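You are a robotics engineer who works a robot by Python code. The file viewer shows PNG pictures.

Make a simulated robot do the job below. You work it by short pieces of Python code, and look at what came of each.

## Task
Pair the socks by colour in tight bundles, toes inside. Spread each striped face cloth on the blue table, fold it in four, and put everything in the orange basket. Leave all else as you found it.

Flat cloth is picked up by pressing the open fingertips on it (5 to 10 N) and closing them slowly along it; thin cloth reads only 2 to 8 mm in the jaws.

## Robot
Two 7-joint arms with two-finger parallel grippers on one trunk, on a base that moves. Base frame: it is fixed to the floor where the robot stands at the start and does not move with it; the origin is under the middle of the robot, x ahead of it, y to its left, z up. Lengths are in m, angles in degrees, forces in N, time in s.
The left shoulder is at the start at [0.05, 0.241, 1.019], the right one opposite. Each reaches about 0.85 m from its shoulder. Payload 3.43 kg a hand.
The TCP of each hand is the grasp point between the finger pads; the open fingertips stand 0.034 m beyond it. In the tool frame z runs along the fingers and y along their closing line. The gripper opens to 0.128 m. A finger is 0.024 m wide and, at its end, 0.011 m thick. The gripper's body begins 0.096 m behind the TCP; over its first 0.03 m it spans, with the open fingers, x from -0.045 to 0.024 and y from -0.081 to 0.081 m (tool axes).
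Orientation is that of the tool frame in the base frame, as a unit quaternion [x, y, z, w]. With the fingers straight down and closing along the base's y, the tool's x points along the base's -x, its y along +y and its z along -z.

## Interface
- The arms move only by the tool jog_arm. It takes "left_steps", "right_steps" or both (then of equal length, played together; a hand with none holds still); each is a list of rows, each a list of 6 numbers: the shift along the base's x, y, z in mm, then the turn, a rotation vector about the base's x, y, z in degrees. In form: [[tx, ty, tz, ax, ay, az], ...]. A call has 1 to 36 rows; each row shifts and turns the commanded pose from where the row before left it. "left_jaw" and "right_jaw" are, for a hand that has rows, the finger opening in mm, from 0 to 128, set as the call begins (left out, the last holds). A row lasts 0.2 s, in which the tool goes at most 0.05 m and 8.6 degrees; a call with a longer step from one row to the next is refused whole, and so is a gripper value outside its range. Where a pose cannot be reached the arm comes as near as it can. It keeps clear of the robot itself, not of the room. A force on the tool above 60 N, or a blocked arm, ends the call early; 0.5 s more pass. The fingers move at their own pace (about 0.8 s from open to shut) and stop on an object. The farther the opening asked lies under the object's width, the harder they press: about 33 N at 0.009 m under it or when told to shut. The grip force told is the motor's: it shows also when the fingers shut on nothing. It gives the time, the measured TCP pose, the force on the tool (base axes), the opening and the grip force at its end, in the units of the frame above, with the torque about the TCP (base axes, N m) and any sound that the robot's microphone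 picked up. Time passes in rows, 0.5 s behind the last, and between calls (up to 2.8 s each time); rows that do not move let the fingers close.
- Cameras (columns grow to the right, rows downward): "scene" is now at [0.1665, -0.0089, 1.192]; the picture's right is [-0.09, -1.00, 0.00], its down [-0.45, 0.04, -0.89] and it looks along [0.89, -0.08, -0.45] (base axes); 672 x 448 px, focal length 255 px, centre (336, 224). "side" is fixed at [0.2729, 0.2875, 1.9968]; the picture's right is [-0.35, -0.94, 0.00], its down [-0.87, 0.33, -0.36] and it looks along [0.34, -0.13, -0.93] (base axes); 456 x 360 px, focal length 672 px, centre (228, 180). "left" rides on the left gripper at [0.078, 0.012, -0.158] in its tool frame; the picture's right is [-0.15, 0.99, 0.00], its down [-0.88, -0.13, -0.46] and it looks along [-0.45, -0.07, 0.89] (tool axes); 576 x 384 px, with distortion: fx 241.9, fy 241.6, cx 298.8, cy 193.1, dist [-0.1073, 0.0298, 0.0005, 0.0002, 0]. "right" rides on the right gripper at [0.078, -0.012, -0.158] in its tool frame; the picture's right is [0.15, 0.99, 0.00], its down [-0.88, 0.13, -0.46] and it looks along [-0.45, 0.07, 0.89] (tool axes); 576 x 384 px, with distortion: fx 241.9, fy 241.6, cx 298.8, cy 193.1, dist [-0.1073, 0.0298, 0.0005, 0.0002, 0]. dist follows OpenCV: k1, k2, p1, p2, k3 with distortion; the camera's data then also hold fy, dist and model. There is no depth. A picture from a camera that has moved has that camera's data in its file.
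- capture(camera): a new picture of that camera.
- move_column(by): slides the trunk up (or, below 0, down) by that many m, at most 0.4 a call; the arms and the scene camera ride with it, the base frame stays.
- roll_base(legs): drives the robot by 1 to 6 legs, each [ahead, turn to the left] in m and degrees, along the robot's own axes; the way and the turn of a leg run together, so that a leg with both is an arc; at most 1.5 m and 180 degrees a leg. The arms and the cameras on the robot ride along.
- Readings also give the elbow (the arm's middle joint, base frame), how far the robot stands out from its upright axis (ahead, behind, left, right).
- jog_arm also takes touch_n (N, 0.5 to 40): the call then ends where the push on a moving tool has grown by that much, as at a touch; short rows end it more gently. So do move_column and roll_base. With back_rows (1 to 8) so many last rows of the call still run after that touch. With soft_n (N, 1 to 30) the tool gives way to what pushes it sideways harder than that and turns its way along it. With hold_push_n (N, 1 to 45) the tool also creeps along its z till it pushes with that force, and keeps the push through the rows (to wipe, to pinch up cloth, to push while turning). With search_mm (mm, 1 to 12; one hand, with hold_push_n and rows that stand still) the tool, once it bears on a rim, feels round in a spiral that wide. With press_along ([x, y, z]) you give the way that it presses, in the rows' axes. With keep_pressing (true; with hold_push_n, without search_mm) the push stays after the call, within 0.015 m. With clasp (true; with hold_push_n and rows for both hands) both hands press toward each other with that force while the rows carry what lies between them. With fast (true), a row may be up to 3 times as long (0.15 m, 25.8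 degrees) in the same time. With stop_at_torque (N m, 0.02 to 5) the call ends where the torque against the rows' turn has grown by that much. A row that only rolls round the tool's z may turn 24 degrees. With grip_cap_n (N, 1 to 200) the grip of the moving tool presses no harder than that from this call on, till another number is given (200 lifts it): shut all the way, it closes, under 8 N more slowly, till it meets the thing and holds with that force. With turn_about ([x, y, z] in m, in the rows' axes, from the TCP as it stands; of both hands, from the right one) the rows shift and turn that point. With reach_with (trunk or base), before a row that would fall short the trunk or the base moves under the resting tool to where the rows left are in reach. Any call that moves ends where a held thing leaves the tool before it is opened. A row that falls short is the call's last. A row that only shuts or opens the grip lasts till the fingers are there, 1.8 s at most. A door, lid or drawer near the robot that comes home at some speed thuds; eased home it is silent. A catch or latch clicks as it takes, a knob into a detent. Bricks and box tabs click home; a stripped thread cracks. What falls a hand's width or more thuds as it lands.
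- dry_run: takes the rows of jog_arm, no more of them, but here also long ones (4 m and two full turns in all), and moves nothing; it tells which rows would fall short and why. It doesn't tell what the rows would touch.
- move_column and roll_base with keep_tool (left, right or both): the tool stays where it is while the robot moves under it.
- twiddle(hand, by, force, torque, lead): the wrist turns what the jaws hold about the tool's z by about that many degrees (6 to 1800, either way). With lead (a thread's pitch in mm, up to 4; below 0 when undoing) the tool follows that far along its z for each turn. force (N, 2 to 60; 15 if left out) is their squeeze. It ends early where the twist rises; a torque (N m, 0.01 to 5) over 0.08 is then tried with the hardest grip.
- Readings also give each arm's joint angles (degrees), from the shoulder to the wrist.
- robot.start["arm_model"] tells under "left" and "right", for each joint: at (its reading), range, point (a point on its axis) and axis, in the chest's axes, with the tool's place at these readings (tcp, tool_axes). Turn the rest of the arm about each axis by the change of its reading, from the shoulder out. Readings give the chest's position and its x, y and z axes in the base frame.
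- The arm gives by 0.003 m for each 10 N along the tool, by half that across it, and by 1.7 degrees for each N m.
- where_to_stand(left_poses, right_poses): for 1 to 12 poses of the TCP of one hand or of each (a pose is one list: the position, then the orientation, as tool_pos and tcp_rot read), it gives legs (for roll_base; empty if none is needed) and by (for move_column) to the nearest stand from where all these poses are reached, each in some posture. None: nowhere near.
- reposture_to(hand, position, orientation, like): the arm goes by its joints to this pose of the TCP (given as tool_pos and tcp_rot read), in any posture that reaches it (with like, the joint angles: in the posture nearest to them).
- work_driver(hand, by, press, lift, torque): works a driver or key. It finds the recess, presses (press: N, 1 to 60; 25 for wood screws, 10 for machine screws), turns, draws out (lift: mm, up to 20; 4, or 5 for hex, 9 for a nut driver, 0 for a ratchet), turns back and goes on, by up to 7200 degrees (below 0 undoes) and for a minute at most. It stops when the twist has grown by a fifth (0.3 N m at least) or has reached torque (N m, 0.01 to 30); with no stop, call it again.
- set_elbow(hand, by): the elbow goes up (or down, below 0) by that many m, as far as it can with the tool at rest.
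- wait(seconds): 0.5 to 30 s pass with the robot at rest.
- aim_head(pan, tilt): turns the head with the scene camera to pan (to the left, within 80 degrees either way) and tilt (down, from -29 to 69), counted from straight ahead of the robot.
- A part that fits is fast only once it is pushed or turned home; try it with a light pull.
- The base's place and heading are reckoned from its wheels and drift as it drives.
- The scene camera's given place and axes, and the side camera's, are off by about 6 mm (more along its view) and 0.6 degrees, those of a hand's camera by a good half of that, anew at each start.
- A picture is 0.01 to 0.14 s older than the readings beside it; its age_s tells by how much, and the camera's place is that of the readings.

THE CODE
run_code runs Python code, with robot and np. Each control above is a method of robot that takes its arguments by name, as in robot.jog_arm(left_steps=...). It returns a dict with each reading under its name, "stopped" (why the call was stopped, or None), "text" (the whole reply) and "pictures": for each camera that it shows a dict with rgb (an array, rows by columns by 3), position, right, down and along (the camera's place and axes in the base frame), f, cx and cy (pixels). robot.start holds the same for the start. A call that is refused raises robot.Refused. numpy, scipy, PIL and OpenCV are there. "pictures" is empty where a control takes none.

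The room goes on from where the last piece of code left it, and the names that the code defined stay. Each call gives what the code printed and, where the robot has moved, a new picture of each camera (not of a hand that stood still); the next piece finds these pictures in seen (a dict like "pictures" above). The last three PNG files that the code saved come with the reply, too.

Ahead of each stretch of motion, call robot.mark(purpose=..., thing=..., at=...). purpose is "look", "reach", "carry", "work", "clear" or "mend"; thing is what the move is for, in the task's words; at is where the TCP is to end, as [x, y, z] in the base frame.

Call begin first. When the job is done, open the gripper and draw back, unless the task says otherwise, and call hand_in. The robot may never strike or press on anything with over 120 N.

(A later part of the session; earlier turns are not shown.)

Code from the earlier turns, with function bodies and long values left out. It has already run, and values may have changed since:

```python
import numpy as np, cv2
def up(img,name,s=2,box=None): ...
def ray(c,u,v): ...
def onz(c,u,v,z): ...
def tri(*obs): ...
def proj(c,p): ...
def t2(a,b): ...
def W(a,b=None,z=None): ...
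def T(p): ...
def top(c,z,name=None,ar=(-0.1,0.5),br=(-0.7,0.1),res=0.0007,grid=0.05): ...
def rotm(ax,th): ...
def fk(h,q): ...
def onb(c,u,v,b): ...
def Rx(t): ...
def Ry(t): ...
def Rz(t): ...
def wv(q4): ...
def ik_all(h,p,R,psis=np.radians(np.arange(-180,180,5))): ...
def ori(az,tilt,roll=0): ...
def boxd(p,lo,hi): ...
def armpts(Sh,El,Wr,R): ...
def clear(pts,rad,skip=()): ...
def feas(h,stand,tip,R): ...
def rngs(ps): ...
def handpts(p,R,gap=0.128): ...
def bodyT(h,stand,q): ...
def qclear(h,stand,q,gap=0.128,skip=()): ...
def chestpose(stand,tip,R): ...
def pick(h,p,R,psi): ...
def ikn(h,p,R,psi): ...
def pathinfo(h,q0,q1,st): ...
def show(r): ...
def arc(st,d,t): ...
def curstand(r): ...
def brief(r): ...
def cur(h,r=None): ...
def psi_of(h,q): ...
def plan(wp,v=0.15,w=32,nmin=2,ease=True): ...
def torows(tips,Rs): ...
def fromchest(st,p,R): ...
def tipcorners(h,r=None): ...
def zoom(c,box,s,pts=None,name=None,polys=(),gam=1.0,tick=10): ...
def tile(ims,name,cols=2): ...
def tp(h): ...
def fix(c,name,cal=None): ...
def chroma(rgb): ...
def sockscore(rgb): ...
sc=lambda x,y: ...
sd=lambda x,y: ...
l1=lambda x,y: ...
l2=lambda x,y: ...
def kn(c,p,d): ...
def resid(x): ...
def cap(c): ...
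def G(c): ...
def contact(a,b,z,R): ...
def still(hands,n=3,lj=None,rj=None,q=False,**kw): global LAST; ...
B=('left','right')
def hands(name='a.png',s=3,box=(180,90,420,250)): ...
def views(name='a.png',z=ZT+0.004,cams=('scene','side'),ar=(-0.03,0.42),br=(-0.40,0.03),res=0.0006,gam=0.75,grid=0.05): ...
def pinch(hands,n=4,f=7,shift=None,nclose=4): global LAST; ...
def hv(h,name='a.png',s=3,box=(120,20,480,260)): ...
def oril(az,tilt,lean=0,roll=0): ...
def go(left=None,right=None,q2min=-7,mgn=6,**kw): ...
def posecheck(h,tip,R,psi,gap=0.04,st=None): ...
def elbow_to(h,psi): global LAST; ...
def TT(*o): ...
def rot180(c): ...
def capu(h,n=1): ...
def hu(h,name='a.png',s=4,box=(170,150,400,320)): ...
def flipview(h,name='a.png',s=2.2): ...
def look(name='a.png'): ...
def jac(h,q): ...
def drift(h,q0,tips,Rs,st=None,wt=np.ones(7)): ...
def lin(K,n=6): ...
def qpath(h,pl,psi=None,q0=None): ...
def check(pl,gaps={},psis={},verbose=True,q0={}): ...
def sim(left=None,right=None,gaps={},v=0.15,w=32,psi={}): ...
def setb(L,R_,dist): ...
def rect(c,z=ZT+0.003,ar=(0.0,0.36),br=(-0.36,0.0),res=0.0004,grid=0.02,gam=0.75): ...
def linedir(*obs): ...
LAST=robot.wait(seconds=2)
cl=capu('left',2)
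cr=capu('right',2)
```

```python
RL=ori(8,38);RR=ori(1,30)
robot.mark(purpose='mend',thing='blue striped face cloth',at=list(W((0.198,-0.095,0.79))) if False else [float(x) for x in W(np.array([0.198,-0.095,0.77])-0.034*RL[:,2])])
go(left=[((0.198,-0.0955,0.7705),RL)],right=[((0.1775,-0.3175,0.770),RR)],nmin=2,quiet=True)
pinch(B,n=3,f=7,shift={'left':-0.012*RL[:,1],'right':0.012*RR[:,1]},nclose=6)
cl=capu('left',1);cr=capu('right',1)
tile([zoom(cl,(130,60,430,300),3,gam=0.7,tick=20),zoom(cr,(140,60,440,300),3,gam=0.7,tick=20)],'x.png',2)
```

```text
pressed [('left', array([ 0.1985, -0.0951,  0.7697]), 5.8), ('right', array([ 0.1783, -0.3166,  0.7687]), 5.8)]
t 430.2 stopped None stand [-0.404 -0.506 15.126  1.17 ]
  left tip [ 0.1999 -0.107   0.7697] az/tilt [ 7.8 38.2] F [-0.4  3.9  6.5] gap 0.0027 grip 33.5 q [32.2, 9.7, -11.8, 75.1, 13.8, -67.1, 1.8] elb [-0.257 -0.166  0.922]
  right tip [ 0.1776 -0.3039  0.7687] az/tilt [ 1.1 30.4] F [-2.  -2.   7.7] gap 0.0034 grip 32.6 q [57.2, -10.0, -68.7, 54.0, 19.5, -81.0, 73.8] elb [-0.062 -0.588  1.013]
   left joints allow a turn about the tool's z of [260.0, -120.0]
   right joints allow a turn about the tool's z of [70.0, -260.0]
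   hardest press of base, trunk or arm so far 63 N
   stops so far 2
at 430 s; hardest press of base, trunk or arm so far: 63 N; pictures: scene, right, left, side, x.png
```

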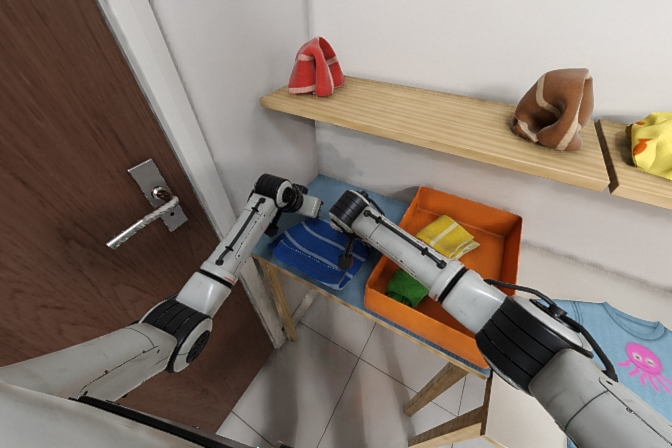

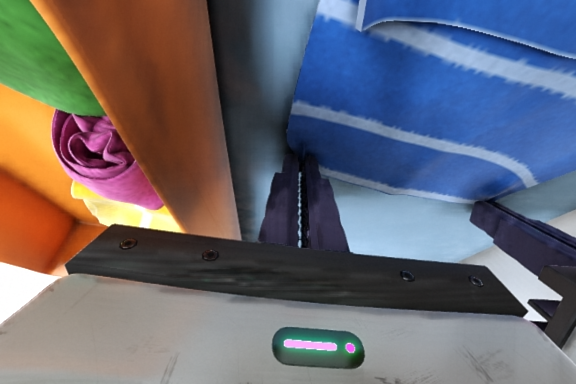

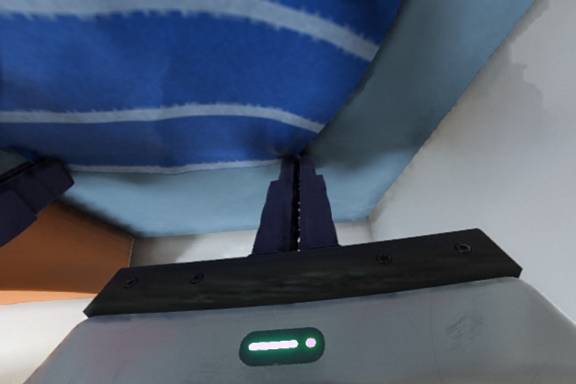

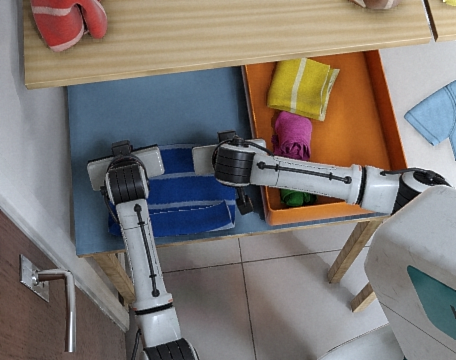

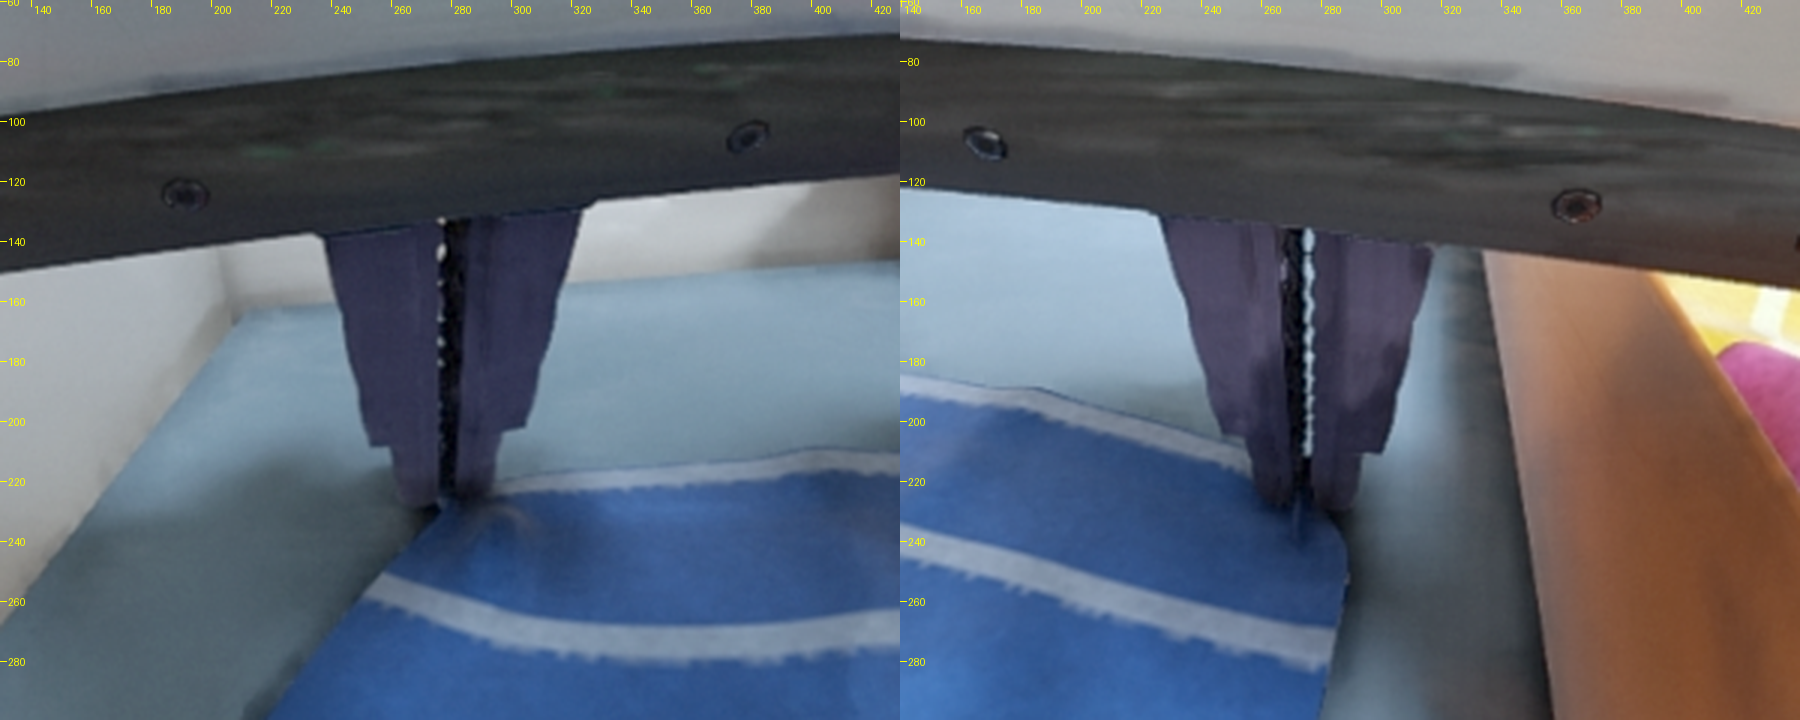

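```python
Lp=[(0.185,-0.105,0.815),(0.125,-0.105,0.92),(0.06,-0.107,1.025)]
Rp=setb(Lp,[(0.168,0,0.815),(0.118,0,0.92),(0.06,0,1.025)],0.200);print(Rp)
Lw=list(zip(Lp,[ori(8,42),ori(9,52),ori(9,62)]));Rw=list(zip(Rp,[ori(6,37),ori(18,53),ori(30,68)]))
go(left=Lw,right=Rw,dry=True)
```

```text
[(0.168, np.float64(-0.3042761902486095), 0.815), (0.118, np.float64(-0.3048774624613791), 0.92), (0.06, np.float64(-0.307), 1.025)]
  left q2 min 9.8 margins [ 84.  33. 135.   9. 143.  25. 164.]
  chk left rows 11 psi 16>17 arm 0.031 handle@9 hand 0.017 handle@8 joint (8.9, 'q4', 11) q2min 10 qend [ 18.  19.   3. 135.  21. -90.   8.]
  chk right rows 11 psi 52>65 arm 0.061 bL@0 hand 0.026 bL@0 joint (13.0, 'q2', 0) q2min -10 qend [  64.    9.  -79.  123.    1. -100.   74.]
  hands apart 0.024
  dry: every row is in reach
at 430 s; hardest press of base, trunk or arm so far: 63 N; pictures: scene, side
```

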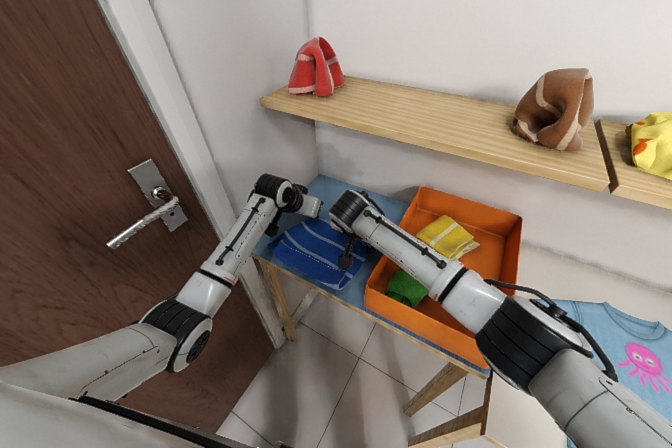

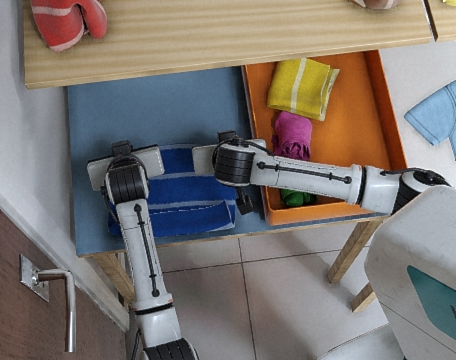

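```python
def mk(p,thing,tip,R=None):
    t=np.array(tip,float)
    if R is not None: t=t-0.034*R[:,2]
    robot.mark(purpose=p,thing=thing,at=[float(x) for x in W(t)])
mk('mend','blue striped face cloth',Lw[-1][0],Lw[-1][1])
go(left=Lw,right=Rw,v=0.15,hold=2,quiet=True);brief(LAST)
cs=capu('scene',1);cl=capu('left');cr=capu('right')
tile([zoom(cs,(220,110,420,320),4,gam=0.7,tick=20),zoom(cl,(0,0,576,384),1.5,gam=0.7,tick=40)],'x.png',2)
```

```text
t 432.9 stopped None stand [-0.403 -0.506 15.12   1.17 ]
  left tip [ 0.0599 -0.1071  1.021 ] az/tilt [ 9.  61.8] F [1.  3.1 2.3] gap 0.0024 grip 33.1 q [17.8, 19.4, 2.8, 135.2, 21.1, -89.2, 8.8] elb [-0.34  -0.131  0.898]
  right tip [ 0.0602 -0.3088  1.0209] az/tilt [29.8 67.6] F [-0.2  0.5 -2.2] gap 0.0034 grip 33.0 q [63.3, 9.4, -79.3, 123.2, 0.7, -99.9, 73.5] elb [-0.016 -0.683  1.034]
   left joints allow a turn about the tool's z of [240.0, -90.0]
   right joints allow a turn about the tool's z of [130.0, -230.0]
   hardest press of base, trunk or arm so far 63 N
   stops so far 2
at 435 s; hardest press of base, trunk or arm so far: 63 N; pictures: scene, right, left, side, x.png
```

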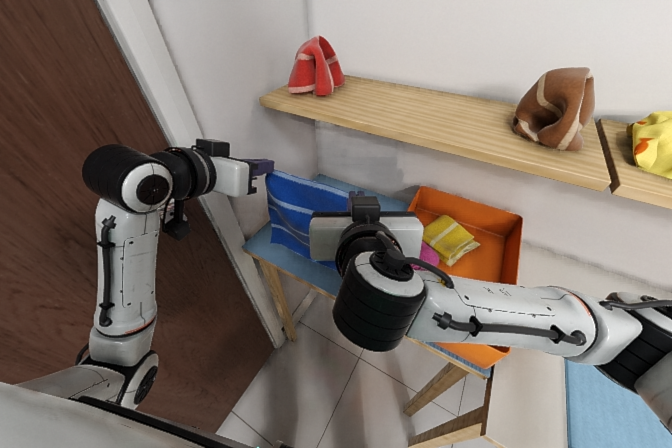

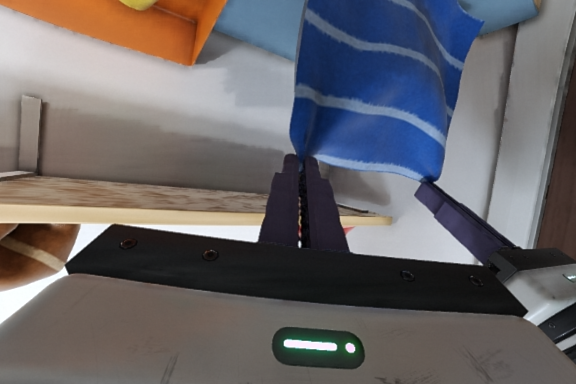

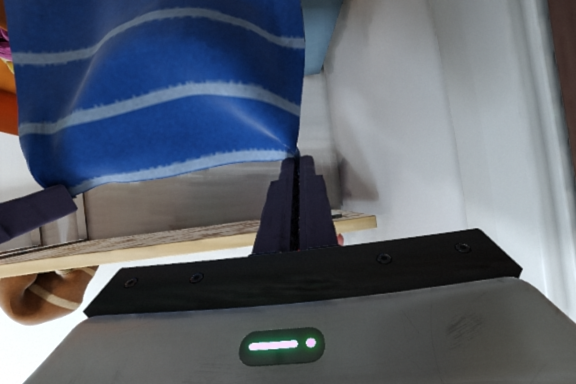

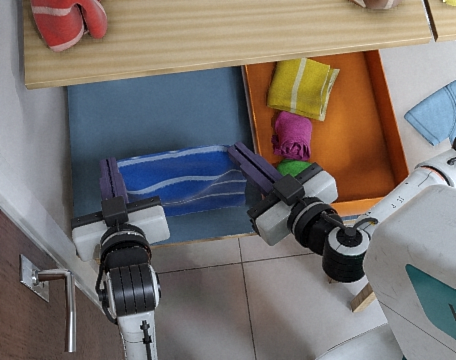

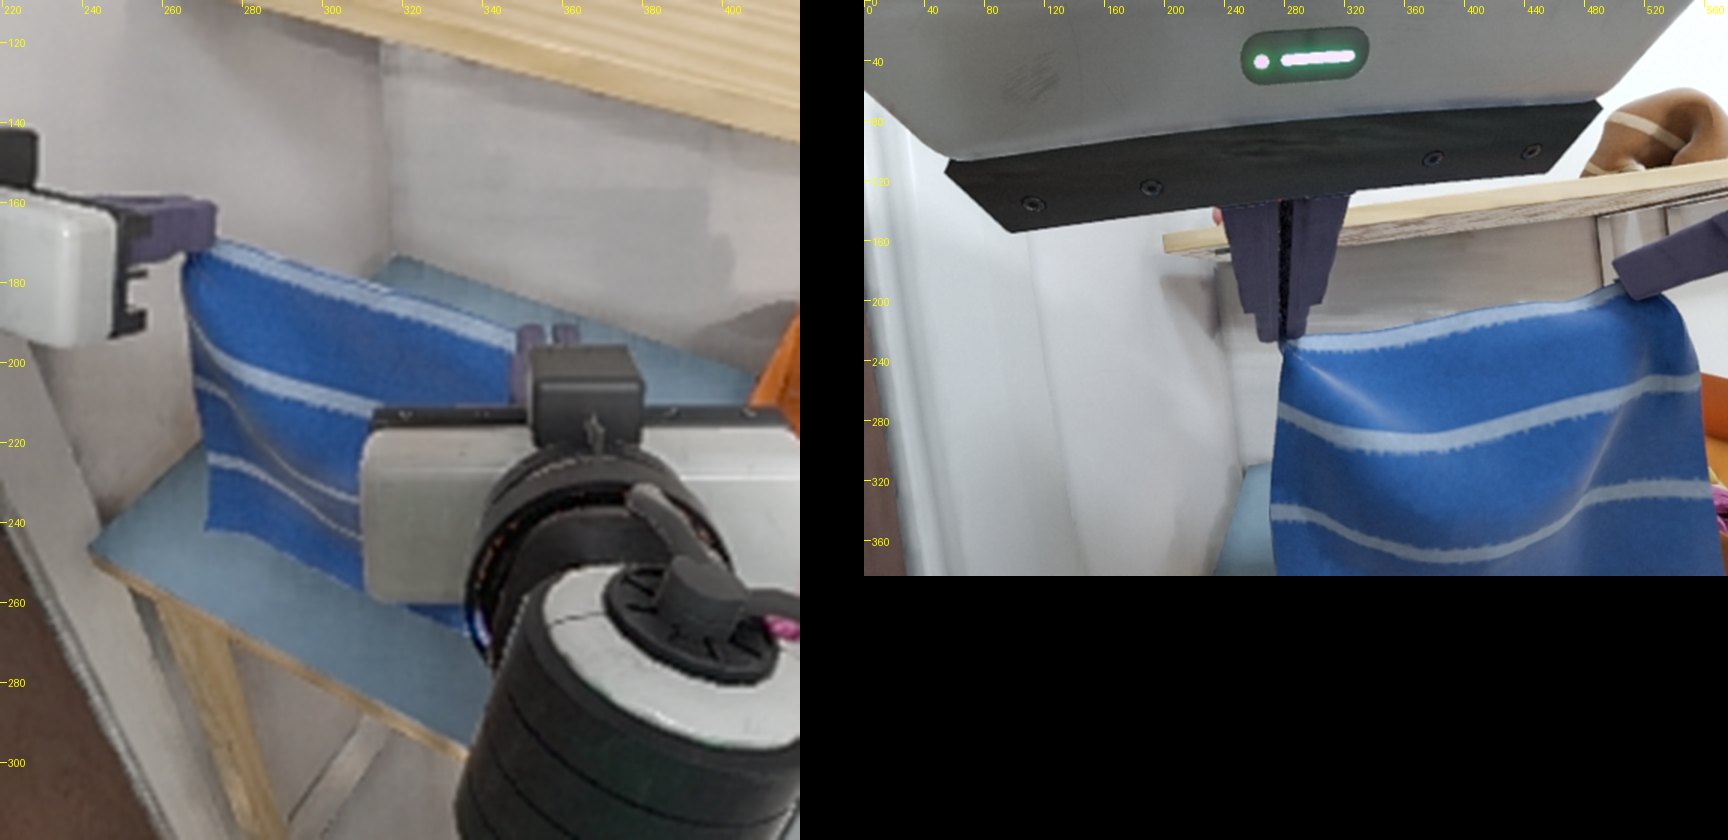

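```python
cd=capu('side',2)
tile([zoom(cd,(90,120,290,250),5,gam=0.7,tick=10),zoom(cr,(40,160,320,384),3,gam=0.7,tick=20)],'x.png',2)
print(TT((cs,271,242),(cr,575-485,383-22)))
for z in (0.76,0.77,0.78): print(z,T(onz(cs,271,242,z)).round(3),T(onz(cs,310,257,z)).round(3),T(onz(cs,335,268,z)).round(3))
```

```text
(array([ 0.0201, -0.095 ,  0.807 ]), [0.0028, 0.0028])
0.76 [ 0.05  -0.061  0.76 ] [ 0.061 -0.185  0.76 ] [ 0.064 -0.261  0.76 ]
0.77 [ 0.044 -0.068  0.77 ] [ 0.055 -0.19   0.77 ] [ 0.058 -0.264  0.77 ]
0.78 [ 0.038 -0.075  0.78 ] [ 0.049 -0.195  0.78 ] [ 0.052 -0.268  0.78 ]
at 436 s; hardest press of base, trunk or arm so far: 63 N; pictures: x.png
```

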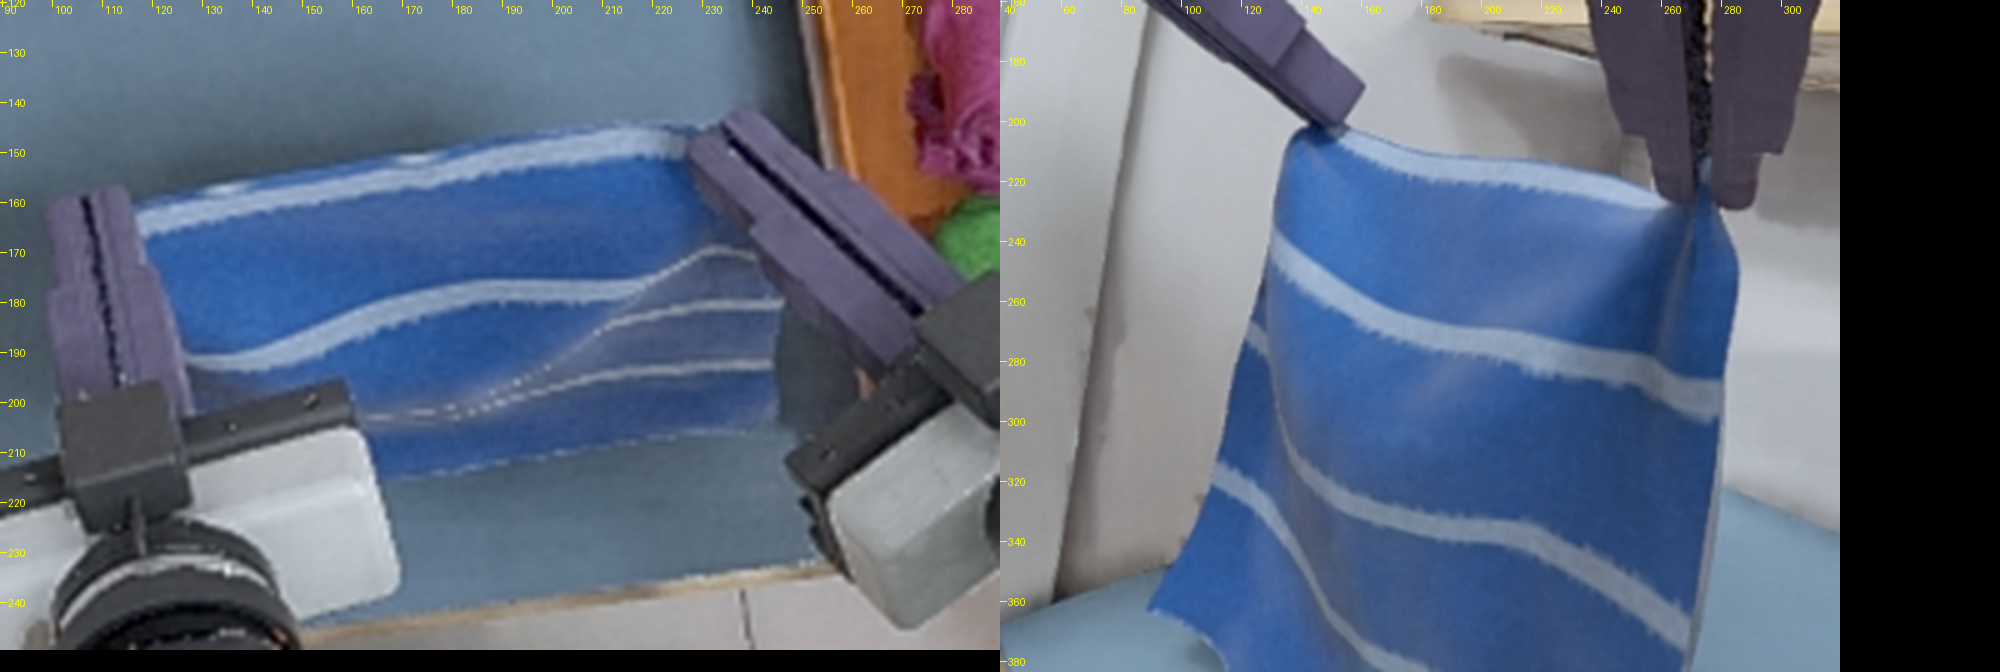

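```python
for z in (0.76,0.77,0.78): print(z,T(onz(cd,165,214.5,z)).round(3),T(onz(cd,200,209,z)).round(3),T(onz(cd,244,205,z)).round(3))
for a in (0.27,0.28,0.29):
    for az,tl in ((14,36),(14,42),(18,42),(10,44),(14,48)):
        print(a,az,tl,end=' ');posecheck('right',(a,-0.298,0.776),ori(az,tl),52,0.02)
```

```text
0.76 [ 0.053 -0.173  0.76 ] [ 0.056 -0.242  0.76 ] [ 0.053 -0.328  0.76 ]
0.77 [ 0.05  -0.174  0.77 ] [ 0.052 -0.242  0.77 ] [ 0.05  -0.328  0.77 ]
0.78 [ 0.047 -0.174  0.78 ] [ 0.049 -0.242  0.78 ] [ 0.046 -0.327  0.78 ]
0.27 14 36 0.27 14 42 0.27 18 42 0.27 10 44 0.27 14 48 0.28 14 36 0.28 14 42 0.28 18 42 0.28 10 44 0.28 14 48 0.29 14 36 0.29 14 42 0.29 18 42 0.29 10 44 0.29 14 48
at 436 s; hardest press of base, trunk or arm so far: 63 N; pictures: none, as the robot has not moved
```

```python
for a in (0.27,0.28,0.29):
    for az,tl in ((14,36),(14,42),(18,42),(10,44),(14,48),(20,48)):
        print(a,az,tl,posecheck('right',(a,-0.298,0.776),ori(az,tl),55,0.02))
print(posecheck('left',(0.29,-0.095,0.776),ori(10,38),15,0.02))
```

```text
0.27 14 36 (array([ 62., -10., -67.,  38.,  23., -61.,  54.]), (0.046, 'shelf'), (0.017, 'bL'))
0.27 14 42 (array([ 59.,  -7., -69.,  46.,  15., -60.,  61.]), (0.037, 'bL'), (-0.002, 'bL'))
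0.27 18 42 (array([ 58.,  -5., -68.,  49.,  16., -58.,  57.]), (0.034, 'bL'), (-0.007, 'bL'))
0.27 10 44 (array([ 58.,  -9., -70.,  44.,  11., -61.,  67.]), (0.037, 'bL'), (0.003, 'bL'))
0.27 14 48 (array([ 56.,  -5., -70.,  51.,   6., -59.,  68.]), (0.023, 'bL'), (-0.016, 'bL'))
0.27 20 48 (array([ 55.,  -1., -69.,  55.,   9., -55.,  61.]), (0.017, 'bL'), (-0.029, 'bL'))
0.28 14 36 (array([ 64., -12., -66.,  32.,  24., -58.,  52.]), (0.04, 'shelf'), (0.017, 'bL'))
0.28 14 42 (array([ 60.,  -8., -68.,  42.,  15., -58.,  60.]), (0.037, 'bL'), (-0.002, 'bL'))
0.28 18 42 (array([ 59.,  -6., -68.,  45.,  17., -56.,  55.]), (0.034, 'bL'), (-0.007, 'bL'))
0.28 10 44 (array([ 59., -10., -69.,  39.,  11., -59.,  66.]), (0.037, 'bL'), (0.003, 'bL'))
0.28 14 48 (array([ 56.,  -6., -70.,  47.,   7., -57.,  67.]), (0.023, 'bL'), (-0.016, 'bL'))
0.28 20 48 (array([ 55.,  -2., -69.,  52.,   9., -53.,  60.]), (0.017, 'bL'), (-0.029, 'bL'))
0.29 14 36 (array([ 66., -15., -65.,  25.,  26., -54.,  50.]), (0.035, 'shelf'), (0.017, 'bL'))
0.29 14 42 (array([ 61., -10., -67.,  37.,  16., -55.,  58.]), (0.037, 'bL'), (-0.002, 'bL'))
0.29 18 42 (array([ 60.,  -7., -67.,  41.,  18., -54.,  54.]), (0.034, 'bL'), (-0.007, 'bL'))
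0.29 10 44 (array([ 61., -12., -68.,  35.,  12., -56.,  65.]), (0.037, 'bL'), (0.003, 'bL'))
0.29 14 48 (array([ 57.,  -7., -69.,  43.,   7., -54.,  66.]), (0.023, 'bL'), (-0.016, 'bL'))
0.29 20 48 (array([ 56.,  -3., -68.,  48.,  10., -51.,  59.]), (0.017, 'bL'), (-0.029, 'bL'))
(array([ 54.,   4., -15.,  39.,  14., -53.,   1.]), (0.037, 'handle'), (0.038, 'wall'))
at 436 s; hardest press of base, trunk or arm so far: 63 N; pictures: none, as the robot has not moved
```

```python
Lp=[(0.052,-0.104,1.005),(0.082,-0.101,0.962),(0.148,-0.097,0.897),(0.222,-0.093,0.828),(0.283,-0.091,0.777)]
Rp=setb(Lp,[(p[0],0,p[2]) for p in Lp],0.203)
Lw=list(zip(Lp,[ori(9,60),ori(9,56),ori(9,50),ori(10,43),ori(10,38)]));Rw=list(zip(Rp,[ori(28,66),ori(24,60),ori(18,52),ori(13,43),ori(11,38)]))
go(left=Lw,right=Rw,dry=True,v=0.12)
```

```text
left q2 min 4.3 margins [ 81.  27. 134.   8. 142.  26. 163.]
  chk left rows 16 psi 18>13 arm 0.025 handle@8 hand 0.004 handle@4 joint (8.4, 'q4', 1) q2min 4 qend [ 52.   4. -13.  42.  13. -55.   0.]
  chk right rows 16 psi 64>58 arm 0.047 shelf@16 hand 0.019 bL@16 joint (8.4, 'q2', 16) q2min -15 qend [ 65. -15. -69.  28.  23. -56.  58.]
  hands apart 0.041
  dry: every row is in reach
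at 436 s; hardest press of base, trunk or arm so far: 63 N; pictures: scene, side
```

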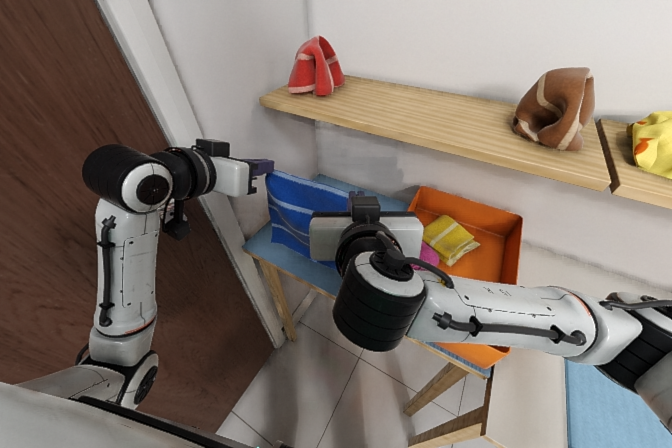

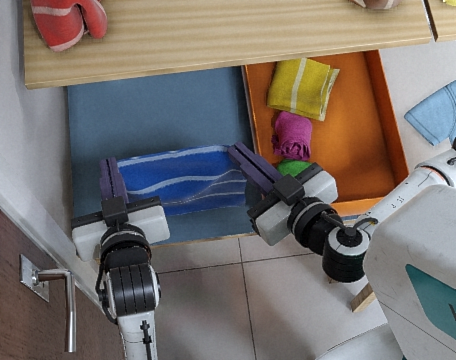

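```python
Lp=[(0.052,-0.107,1.005),(0.082,-0.107,0.962),(0.148,-0.102,0.897),(0.222,-0.095,0.828),(0.282,-0.091,0.777)]
Rp=setb(Lp,[(p[0],0,p[2]) for p in Lp],0.203)
Lw=list(zip(Lp,[ori(11,61),ori(12,57),ori(11,50),ori(10,43),ori(10,38)]));Rw=list(zip(Rp,[ori(28,66),ori(24,60),ori(18,52),ori(14,43),ori(12,38)]))
pl=go(left=Lw,right=Rw,dry=True,v=0.12)
wst=check(pl,verbose=False);print(wst)
if wst['left']>0.013:
    mk('work','blue striped face cloth',Lw[-1][0],Lw[-1][1])
    go(left=Lw,right=Rw,v=0.12,hold=1,quiet=True);brief(LAST);look('x.png')
```

```text
left q2 min 4.5 margins [ 80.  27. 134.   8. 143.  26. 162.]
  chk left rows 16 psi 18>14 arm 0.032 handle@0 hand 0.009 handle@3 joint (7.8, 'q4', 1) q2min 4 qend [ 51.   4. -13.  43.  13. -55.   1.]
  chk right rows 16 psi 64>58 arm 0.048 shelf@16 hand 0.017 bL@16 joint (9.6, 'q2', 16) q2min -13 qend [ 64. -13. -69.  31.  23. -57.  57.]
  hands apart 0.042
  dry: every row is in reach
{'left': 0.008604302028088082, 'right': 0.016715188653179648}
at 436 s; hardest press of base, trunk or arm so far: 63 N; pictures: scene, side
```

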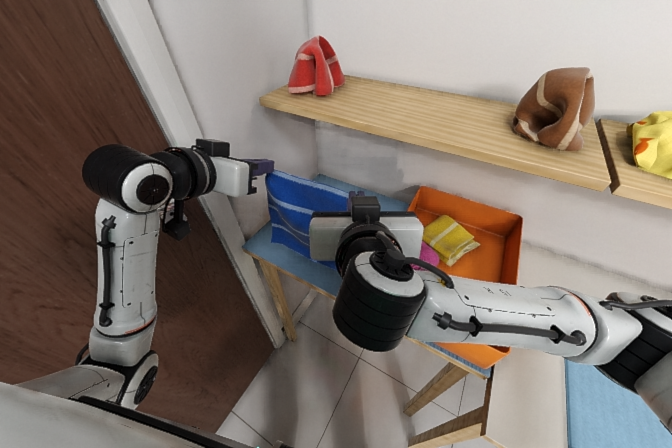

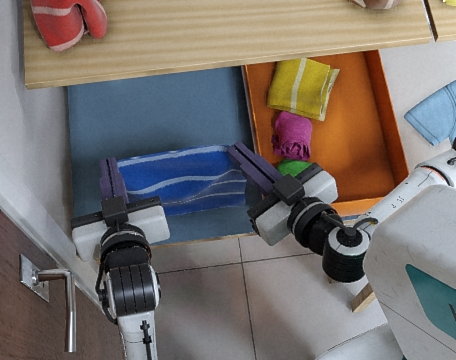

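```python
Lp=[(0.059,-0.109,1.003),(0.088,-0.110,0.958),(0.150,-0.103,0.895),(0.222,-0.095,0.828),(0.283,-0.091,0.777)]
Rp=setb(Lp,[(p[0],0,p[2]) for p in Lp],0.203)
Lw=list(zip(Lp,[ori(11,61),ori(13,57),ori(12,50),ori(10,43),ori(10,38)]));Rw=list(zip(Rp,[ori(28,66),ori(24,60),ori(18,52),ori(14,43),ori(12,38)]))
pl=plan({'left':Lw,'right':Rw},0.12)
wst=check(pl);print(wst)
if wst['left']>0.013:
    mk('work','blue striped face cloth',Lw[-1][0],Lw[-1][1])
    go(left=Lw,right=Rw,v=0.12,hold=1,quiet=True);brief(LAST);look('x.png')
```

```text
chk left rows 16 psi 18>14 arm 0.032 handle@0 hand 0.011 handle@2 joint (8.6, 'q4', 1) q2min 4 qend [ 52.   4. -13.  42.  13. -55.   0.]
  chk right rows 16 psi 64>58 arm 0.047 shelf@16 hand 0.017 bL@16 joint (9.4, 'q2', 16) q2min -14 qend [ 64. -14. -69.  30.  24. -56.  57.]
  hands apart 0.042
{'left': 0.011329576013155124, 'right': 0.016715188653179648}
at 436 s; hardest press of base, trunk or arm so far: 63 N; pictures: none, as the robot has not moved
```

```python
t,R=pl['left'][0][2],pl['left'][1][2]
hp,hr=handpts(t-0.034*R[:,2],R,0.003)
for p,r in zip(hp,hr):
    c=clear(p[None],np.array([r]))
    if c[0]<0.03: print(p.round(3),r,c)
```

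```text
[-0.081 -0.07   1.059] 0.015 (0.011329576013155124, 'handle')
[-0.11  -0.076  1.076] 0.015 (0.026873115987231175, 'handle')
at 436 s; hardest press of base, trunk or arm so far: 63 N; pictures: none, as the robot has not moved
```

```python
Lp=[(0.060,-0.112,1.003),(0.089,-0.113,0.958),(0.150,-0.104,0.895),(0.222,-0.095,0.828),(0.283,-0.091,0.777)]
Rp=setb(Lp,[(p[0],0,p[2]) for p in Lp],0.203)
Lw=list(zip(Lp,[ori(11,61),ori(13,57),ori(12,50),ori(10,43),ori(10,38)]));Rw=list(zip(Rp,[ori(28,66),ori(24,60),ori(18,52),ori(14,43),ori(12,38)]))
pl=plan({'left':Lw,'right':Rw},0.12)
wst=check(pl);print(wst)
if wst['left']>0.013:
    mk('work','blue striped face cloth',Lw[-1][0],Lw[-1][1])
    go(left=Lw,right=Rw,v=0.12,hold=1,quiet=True);brief(LAST);look('x.png')
```

```text
chk left rows 16 psi 18>14 arm 0.032 handle@0 hand 0.014 handle@2 joint (8.6, 'q4', 1) q2min 4 qend [ 52.   4. -13.  42.  13. -55.   1.]
  chk right rows 16 psi 64>58 arm 0.047 shelf@16 hand 0.017 bL@16 joint (9.4, 'q2', 16) q2min -14 qend [ 65. -14. -69.  30.  24. -56.  57.]
  hands apart 0.042
{'left': 0.013839569411506655, 'right': 0.016715188653179648}
t 440.1 stopped None stand [-0.403 -0.505 15.12   1.169]
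  left tip [ 0.2833 -0.0911  0.777 ] az/tilt [10.1 38. ] F [-0.1  1.5  1.4] gap 0.0024 grip 32.8 q [51.9, 4.4, -13.4, 42.3, 12.7, -54.9, 0.8] elb [-0.176 -0.174  0.994]
  right tip [ 0.2827 -0.2927  0.7759] az/tilt [12.5 38.1] F [-1.8  0.3 -0.2] gap 0.0034 grip 33.0 q [64.3, -13.7, -69.0, 29.8, 23.1, -56.0, 56.6] elb [-0.055 -0.566  1.047]
   left joints allow a turn about the tool's z of [190.0, -200.0]
   right joints allow a turn about the tool's z of [90.0, -240.0]
   hardest press of base, trunk or arm so far 63 N
   stops so far 2
at 440 s; hardest press of base, trunk or arm so far: 63 N; pictures: scene, right, left, side, x.png
```

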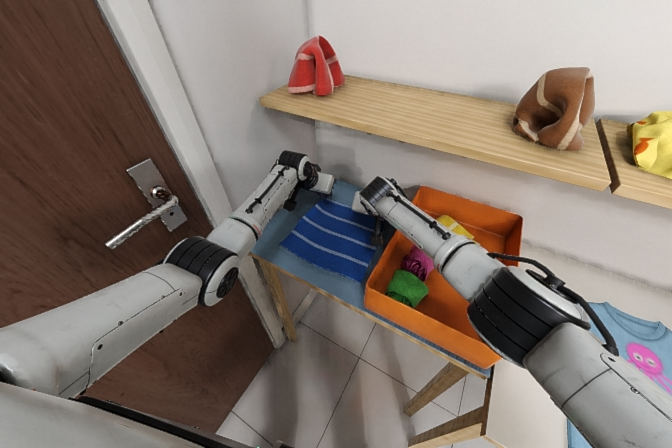

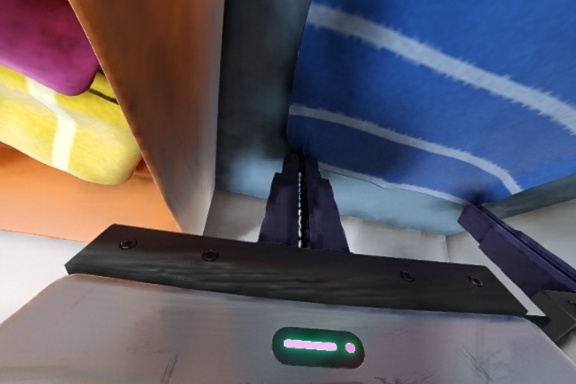

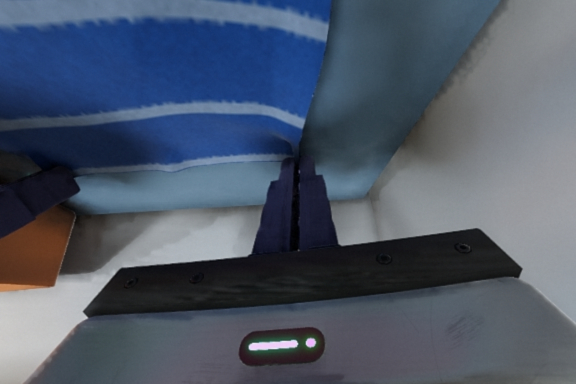

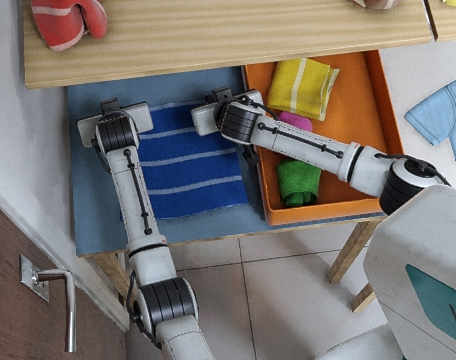

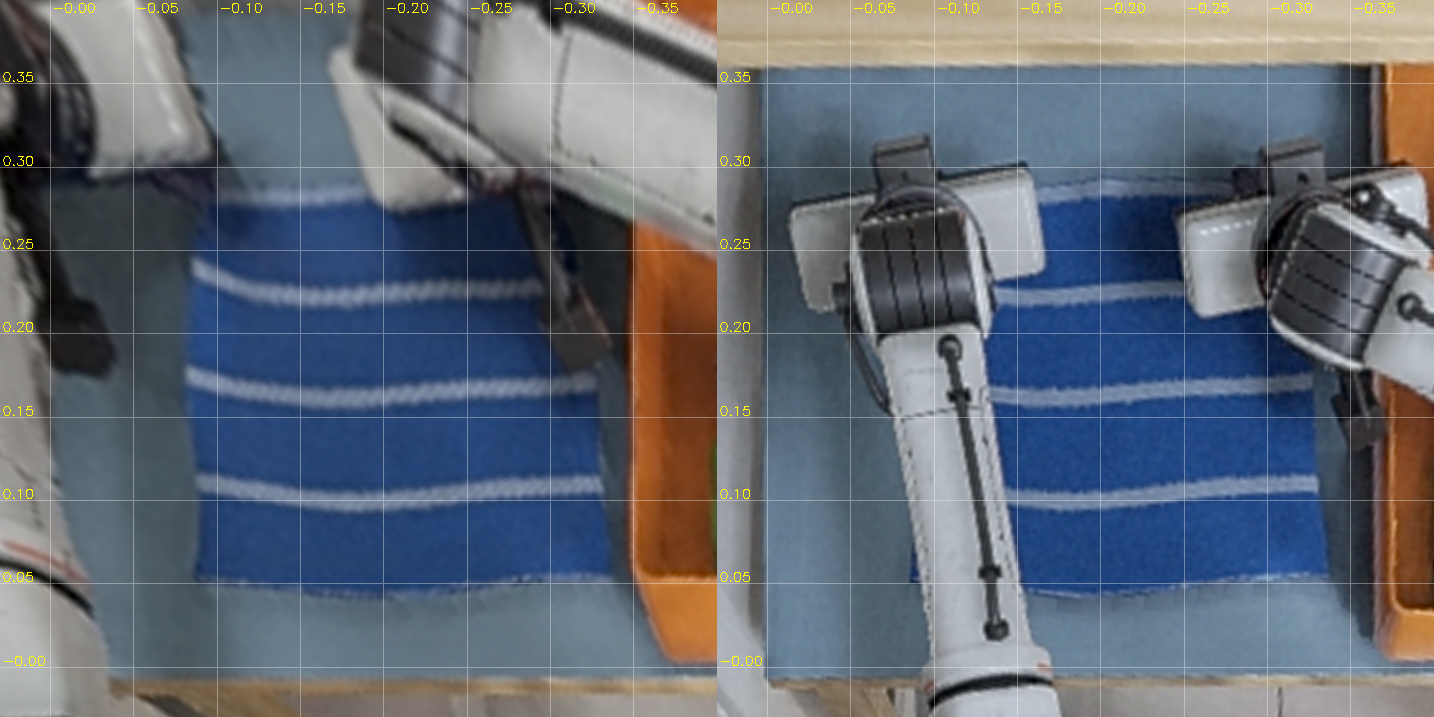

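```python
RL=ori(19,50);RR=ori(6,34)
tl=contact(0.063,-0.094,0.79,RL);tr=contact(0.066,-0.319,0.79,RR);print(tl,tr)
Lw=[((0.280,-0.090,0.80),ori(10,38)),((0.19,-0.092,0.825),ori(14,43)),(tl,RL)]
Rw=[((0.278,-0.294,0.80),ori(12,37)),((0.19,-0.305,0.825),ori(9,35)),(tr,RR)]
pl=sim(Lw,Rw,gaps={'left':30,'right':30})
```

```text
[ 0.0694 -0.0918  0.798 ] [ 0.0747 -0.3181  0.7959]
  chk left rows 10 psi 14>18 arm 0.031 handle@3 hand 0.034 wall@1 joint (27.4, 'q2', 0) q2min 4 qend [  2.  15.  -6. 114.   2. -65.  17.]
  chk right rows 10 psi 57>52 arm 0.026 shelf@2 hand 0.006 bL@10 joint (9.3, 'q2', 0) q2min -14 qend [ 51.  -2. -76.  87.  15. -98.  83.]
  hands apart 0.036
at 440 s; hardest press of base, trunk or arm so far: 63 N; pictures: none, as the robot has not moved
```

```python
for az,tl_ in ((0,30),(0,34),(-4,32),(3,28),(6,26),(-6,36),(6,34)):
    R=ori(az,tl_);print(az,tl_,posecheck('right',contact(0.066,-0.321,0.762,R),R,52,0.03))
for az,tl_ in ((19,50),(12,45),(10,42),(5,45)):
    R=ori(az,tl_);print(az,tl_,posecheck('left',contact(0.063,-0.094,0.762,R),R,17,0.03))
```

```text
0 30 (array([ 51.,  -4., -76.,  79.,  18., -96.,  88.]), (0.057, 'bF'), (0.006, 'bL'))
0 34 (array([ 50.,  -4., -78.,  81.,  13., -97.,  89.]), (0.055, 'bF'), (0.006, 'bL'))
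-4 32 (array([ 51.,  -6., -77.,  77.,  16., -98.,  92.]), (0.059, 'bF'), (0.006, 'bL'))
3 28 (array([ 51.,  -3., -75.,  80.,  20., -95.,  84.]), (0.056, 'bF'), (0.004, 'bL'))
6 26 (array([ 52.,  -2., -74.,  80.,  23., -94.,  80.]), (0.056, 'bF'), (0.003, 'bL'))
-6 36 (array([ 50.,  -8., -79.,  77.,  11., -99.,  95.]), (0.06, 'bF'), (0.006, 'bL'))
6 34 (array([ 49.,  -2., -77.,  84.,  13., -94.,  84.]), (0.051, 'bF'), (0.002, 'bL'))
19 50 (array([  0.,  14.,  -6., 110.,   1., -60.,  16.]), (0.064, 'handle'), (0.056, 'wall'))
12 45 (array([  4.,  14.,  -2., 109.,  12., -66.,   4.]), (0.033, 'handle'), (0.042, 'wall'))
10 42 (array([  6.,  14.,  -2., 107.,  15., -70.,   1.]), (0.022, 'handle'), (0.038, 'wall'))
5 45 (array([  4.,  14.,   1., 107.,  21., -66.,  -7.]), (0.012, 'handle'), (0.032, 'wall'))
at 440 s; hardest press of base, trunk or arm so far: 63 N; pictures: none, as the robot has not moved
```

```python
RL=ori(19,50);RR=ori(2,32)
tl=contact(0.063,-0.094,0.785,RL);tr=contact(0.066,-0.319,0.785,RR)
Lw=[((0.280,-0.090,0.797),ori(10,38)),((0.19,-0.092,0.82),ori(14,43)),(tl,RL)]
Rw=[((0.278,-0.294,0.797),ori(12,37)),((0.19,-0.305,0.815),ori(7,35)),(tr,RR)]
mk('clear','blue striped face cloth',(0.28,-0.09,0.797),ori(10,38))
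still(B,2,lj=28,rj=28,q=True)
mk('reach','blue striped face cloth',tl,RL)
go(left=Lw,right=Rw,lj=30,rj=30)
look('x.png')
cl=capu('left',2);cr=capu('right',2)
tile([zoom(cl,(130,100,430,384),3,gam=0.7,tick=20),zoom(cr,(140,100,440,384),3,gam=0.7,tick=20)],'y.png',2)
```

```text
chk left rows 9 psi 14>18 arm 0.031 handle@2 hand 0.034 wall@1 joint (27.5, 'q2', 0) q2min 5 qend [  2.  15.  -6. 113.   2. -64.  17.]
  chk right rows 9 psi 57>51 arm 0.030 shelf@2 hand 0.007 bL@9 joint (9.0, 'q2', 0) q2min -14 qend [ 51.  -4. -74.  83.  16. -99.  85.]
  hands apart 0.033
t 443.3 stopped None stand [-0.403 -0.505 15.12   1.169]
  left tip [ 0.0694 -0.0922  0.7929] az/tilt [19.3 50.1] F [-1.2  2.3  1.5] gap 0.0286 grip 0.0 q [1.6, 14.4, -6.4, 113.2, 1.6, -64.3, 16.9] elb [-0.41  -0.18   0.869]
  right tip [ 0.0747 -0.3187  0.7907] az/tilt [ 2.2 32. ] F [1.6 1.  0.8] gap 0.0282 grip 0.1 q [51.4, -3.9, -74.8, 83.2, 16.5, -98.7, 85.4] elb [-0.067 -0.623  0.981]
   left joints allow a turn about the tool's z of [290.0, -40.0]
   right joints allow a turn about the tool's z of [110.0, -290.0]
   hardest press of base, trunk or arm so far 63 N
   stops so far 2
  psi [17, 51]
at 443 s; hardest press of base, trunk or arm so far: 63 N; pictures: scene, right, left, side, x.png, y.png
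```

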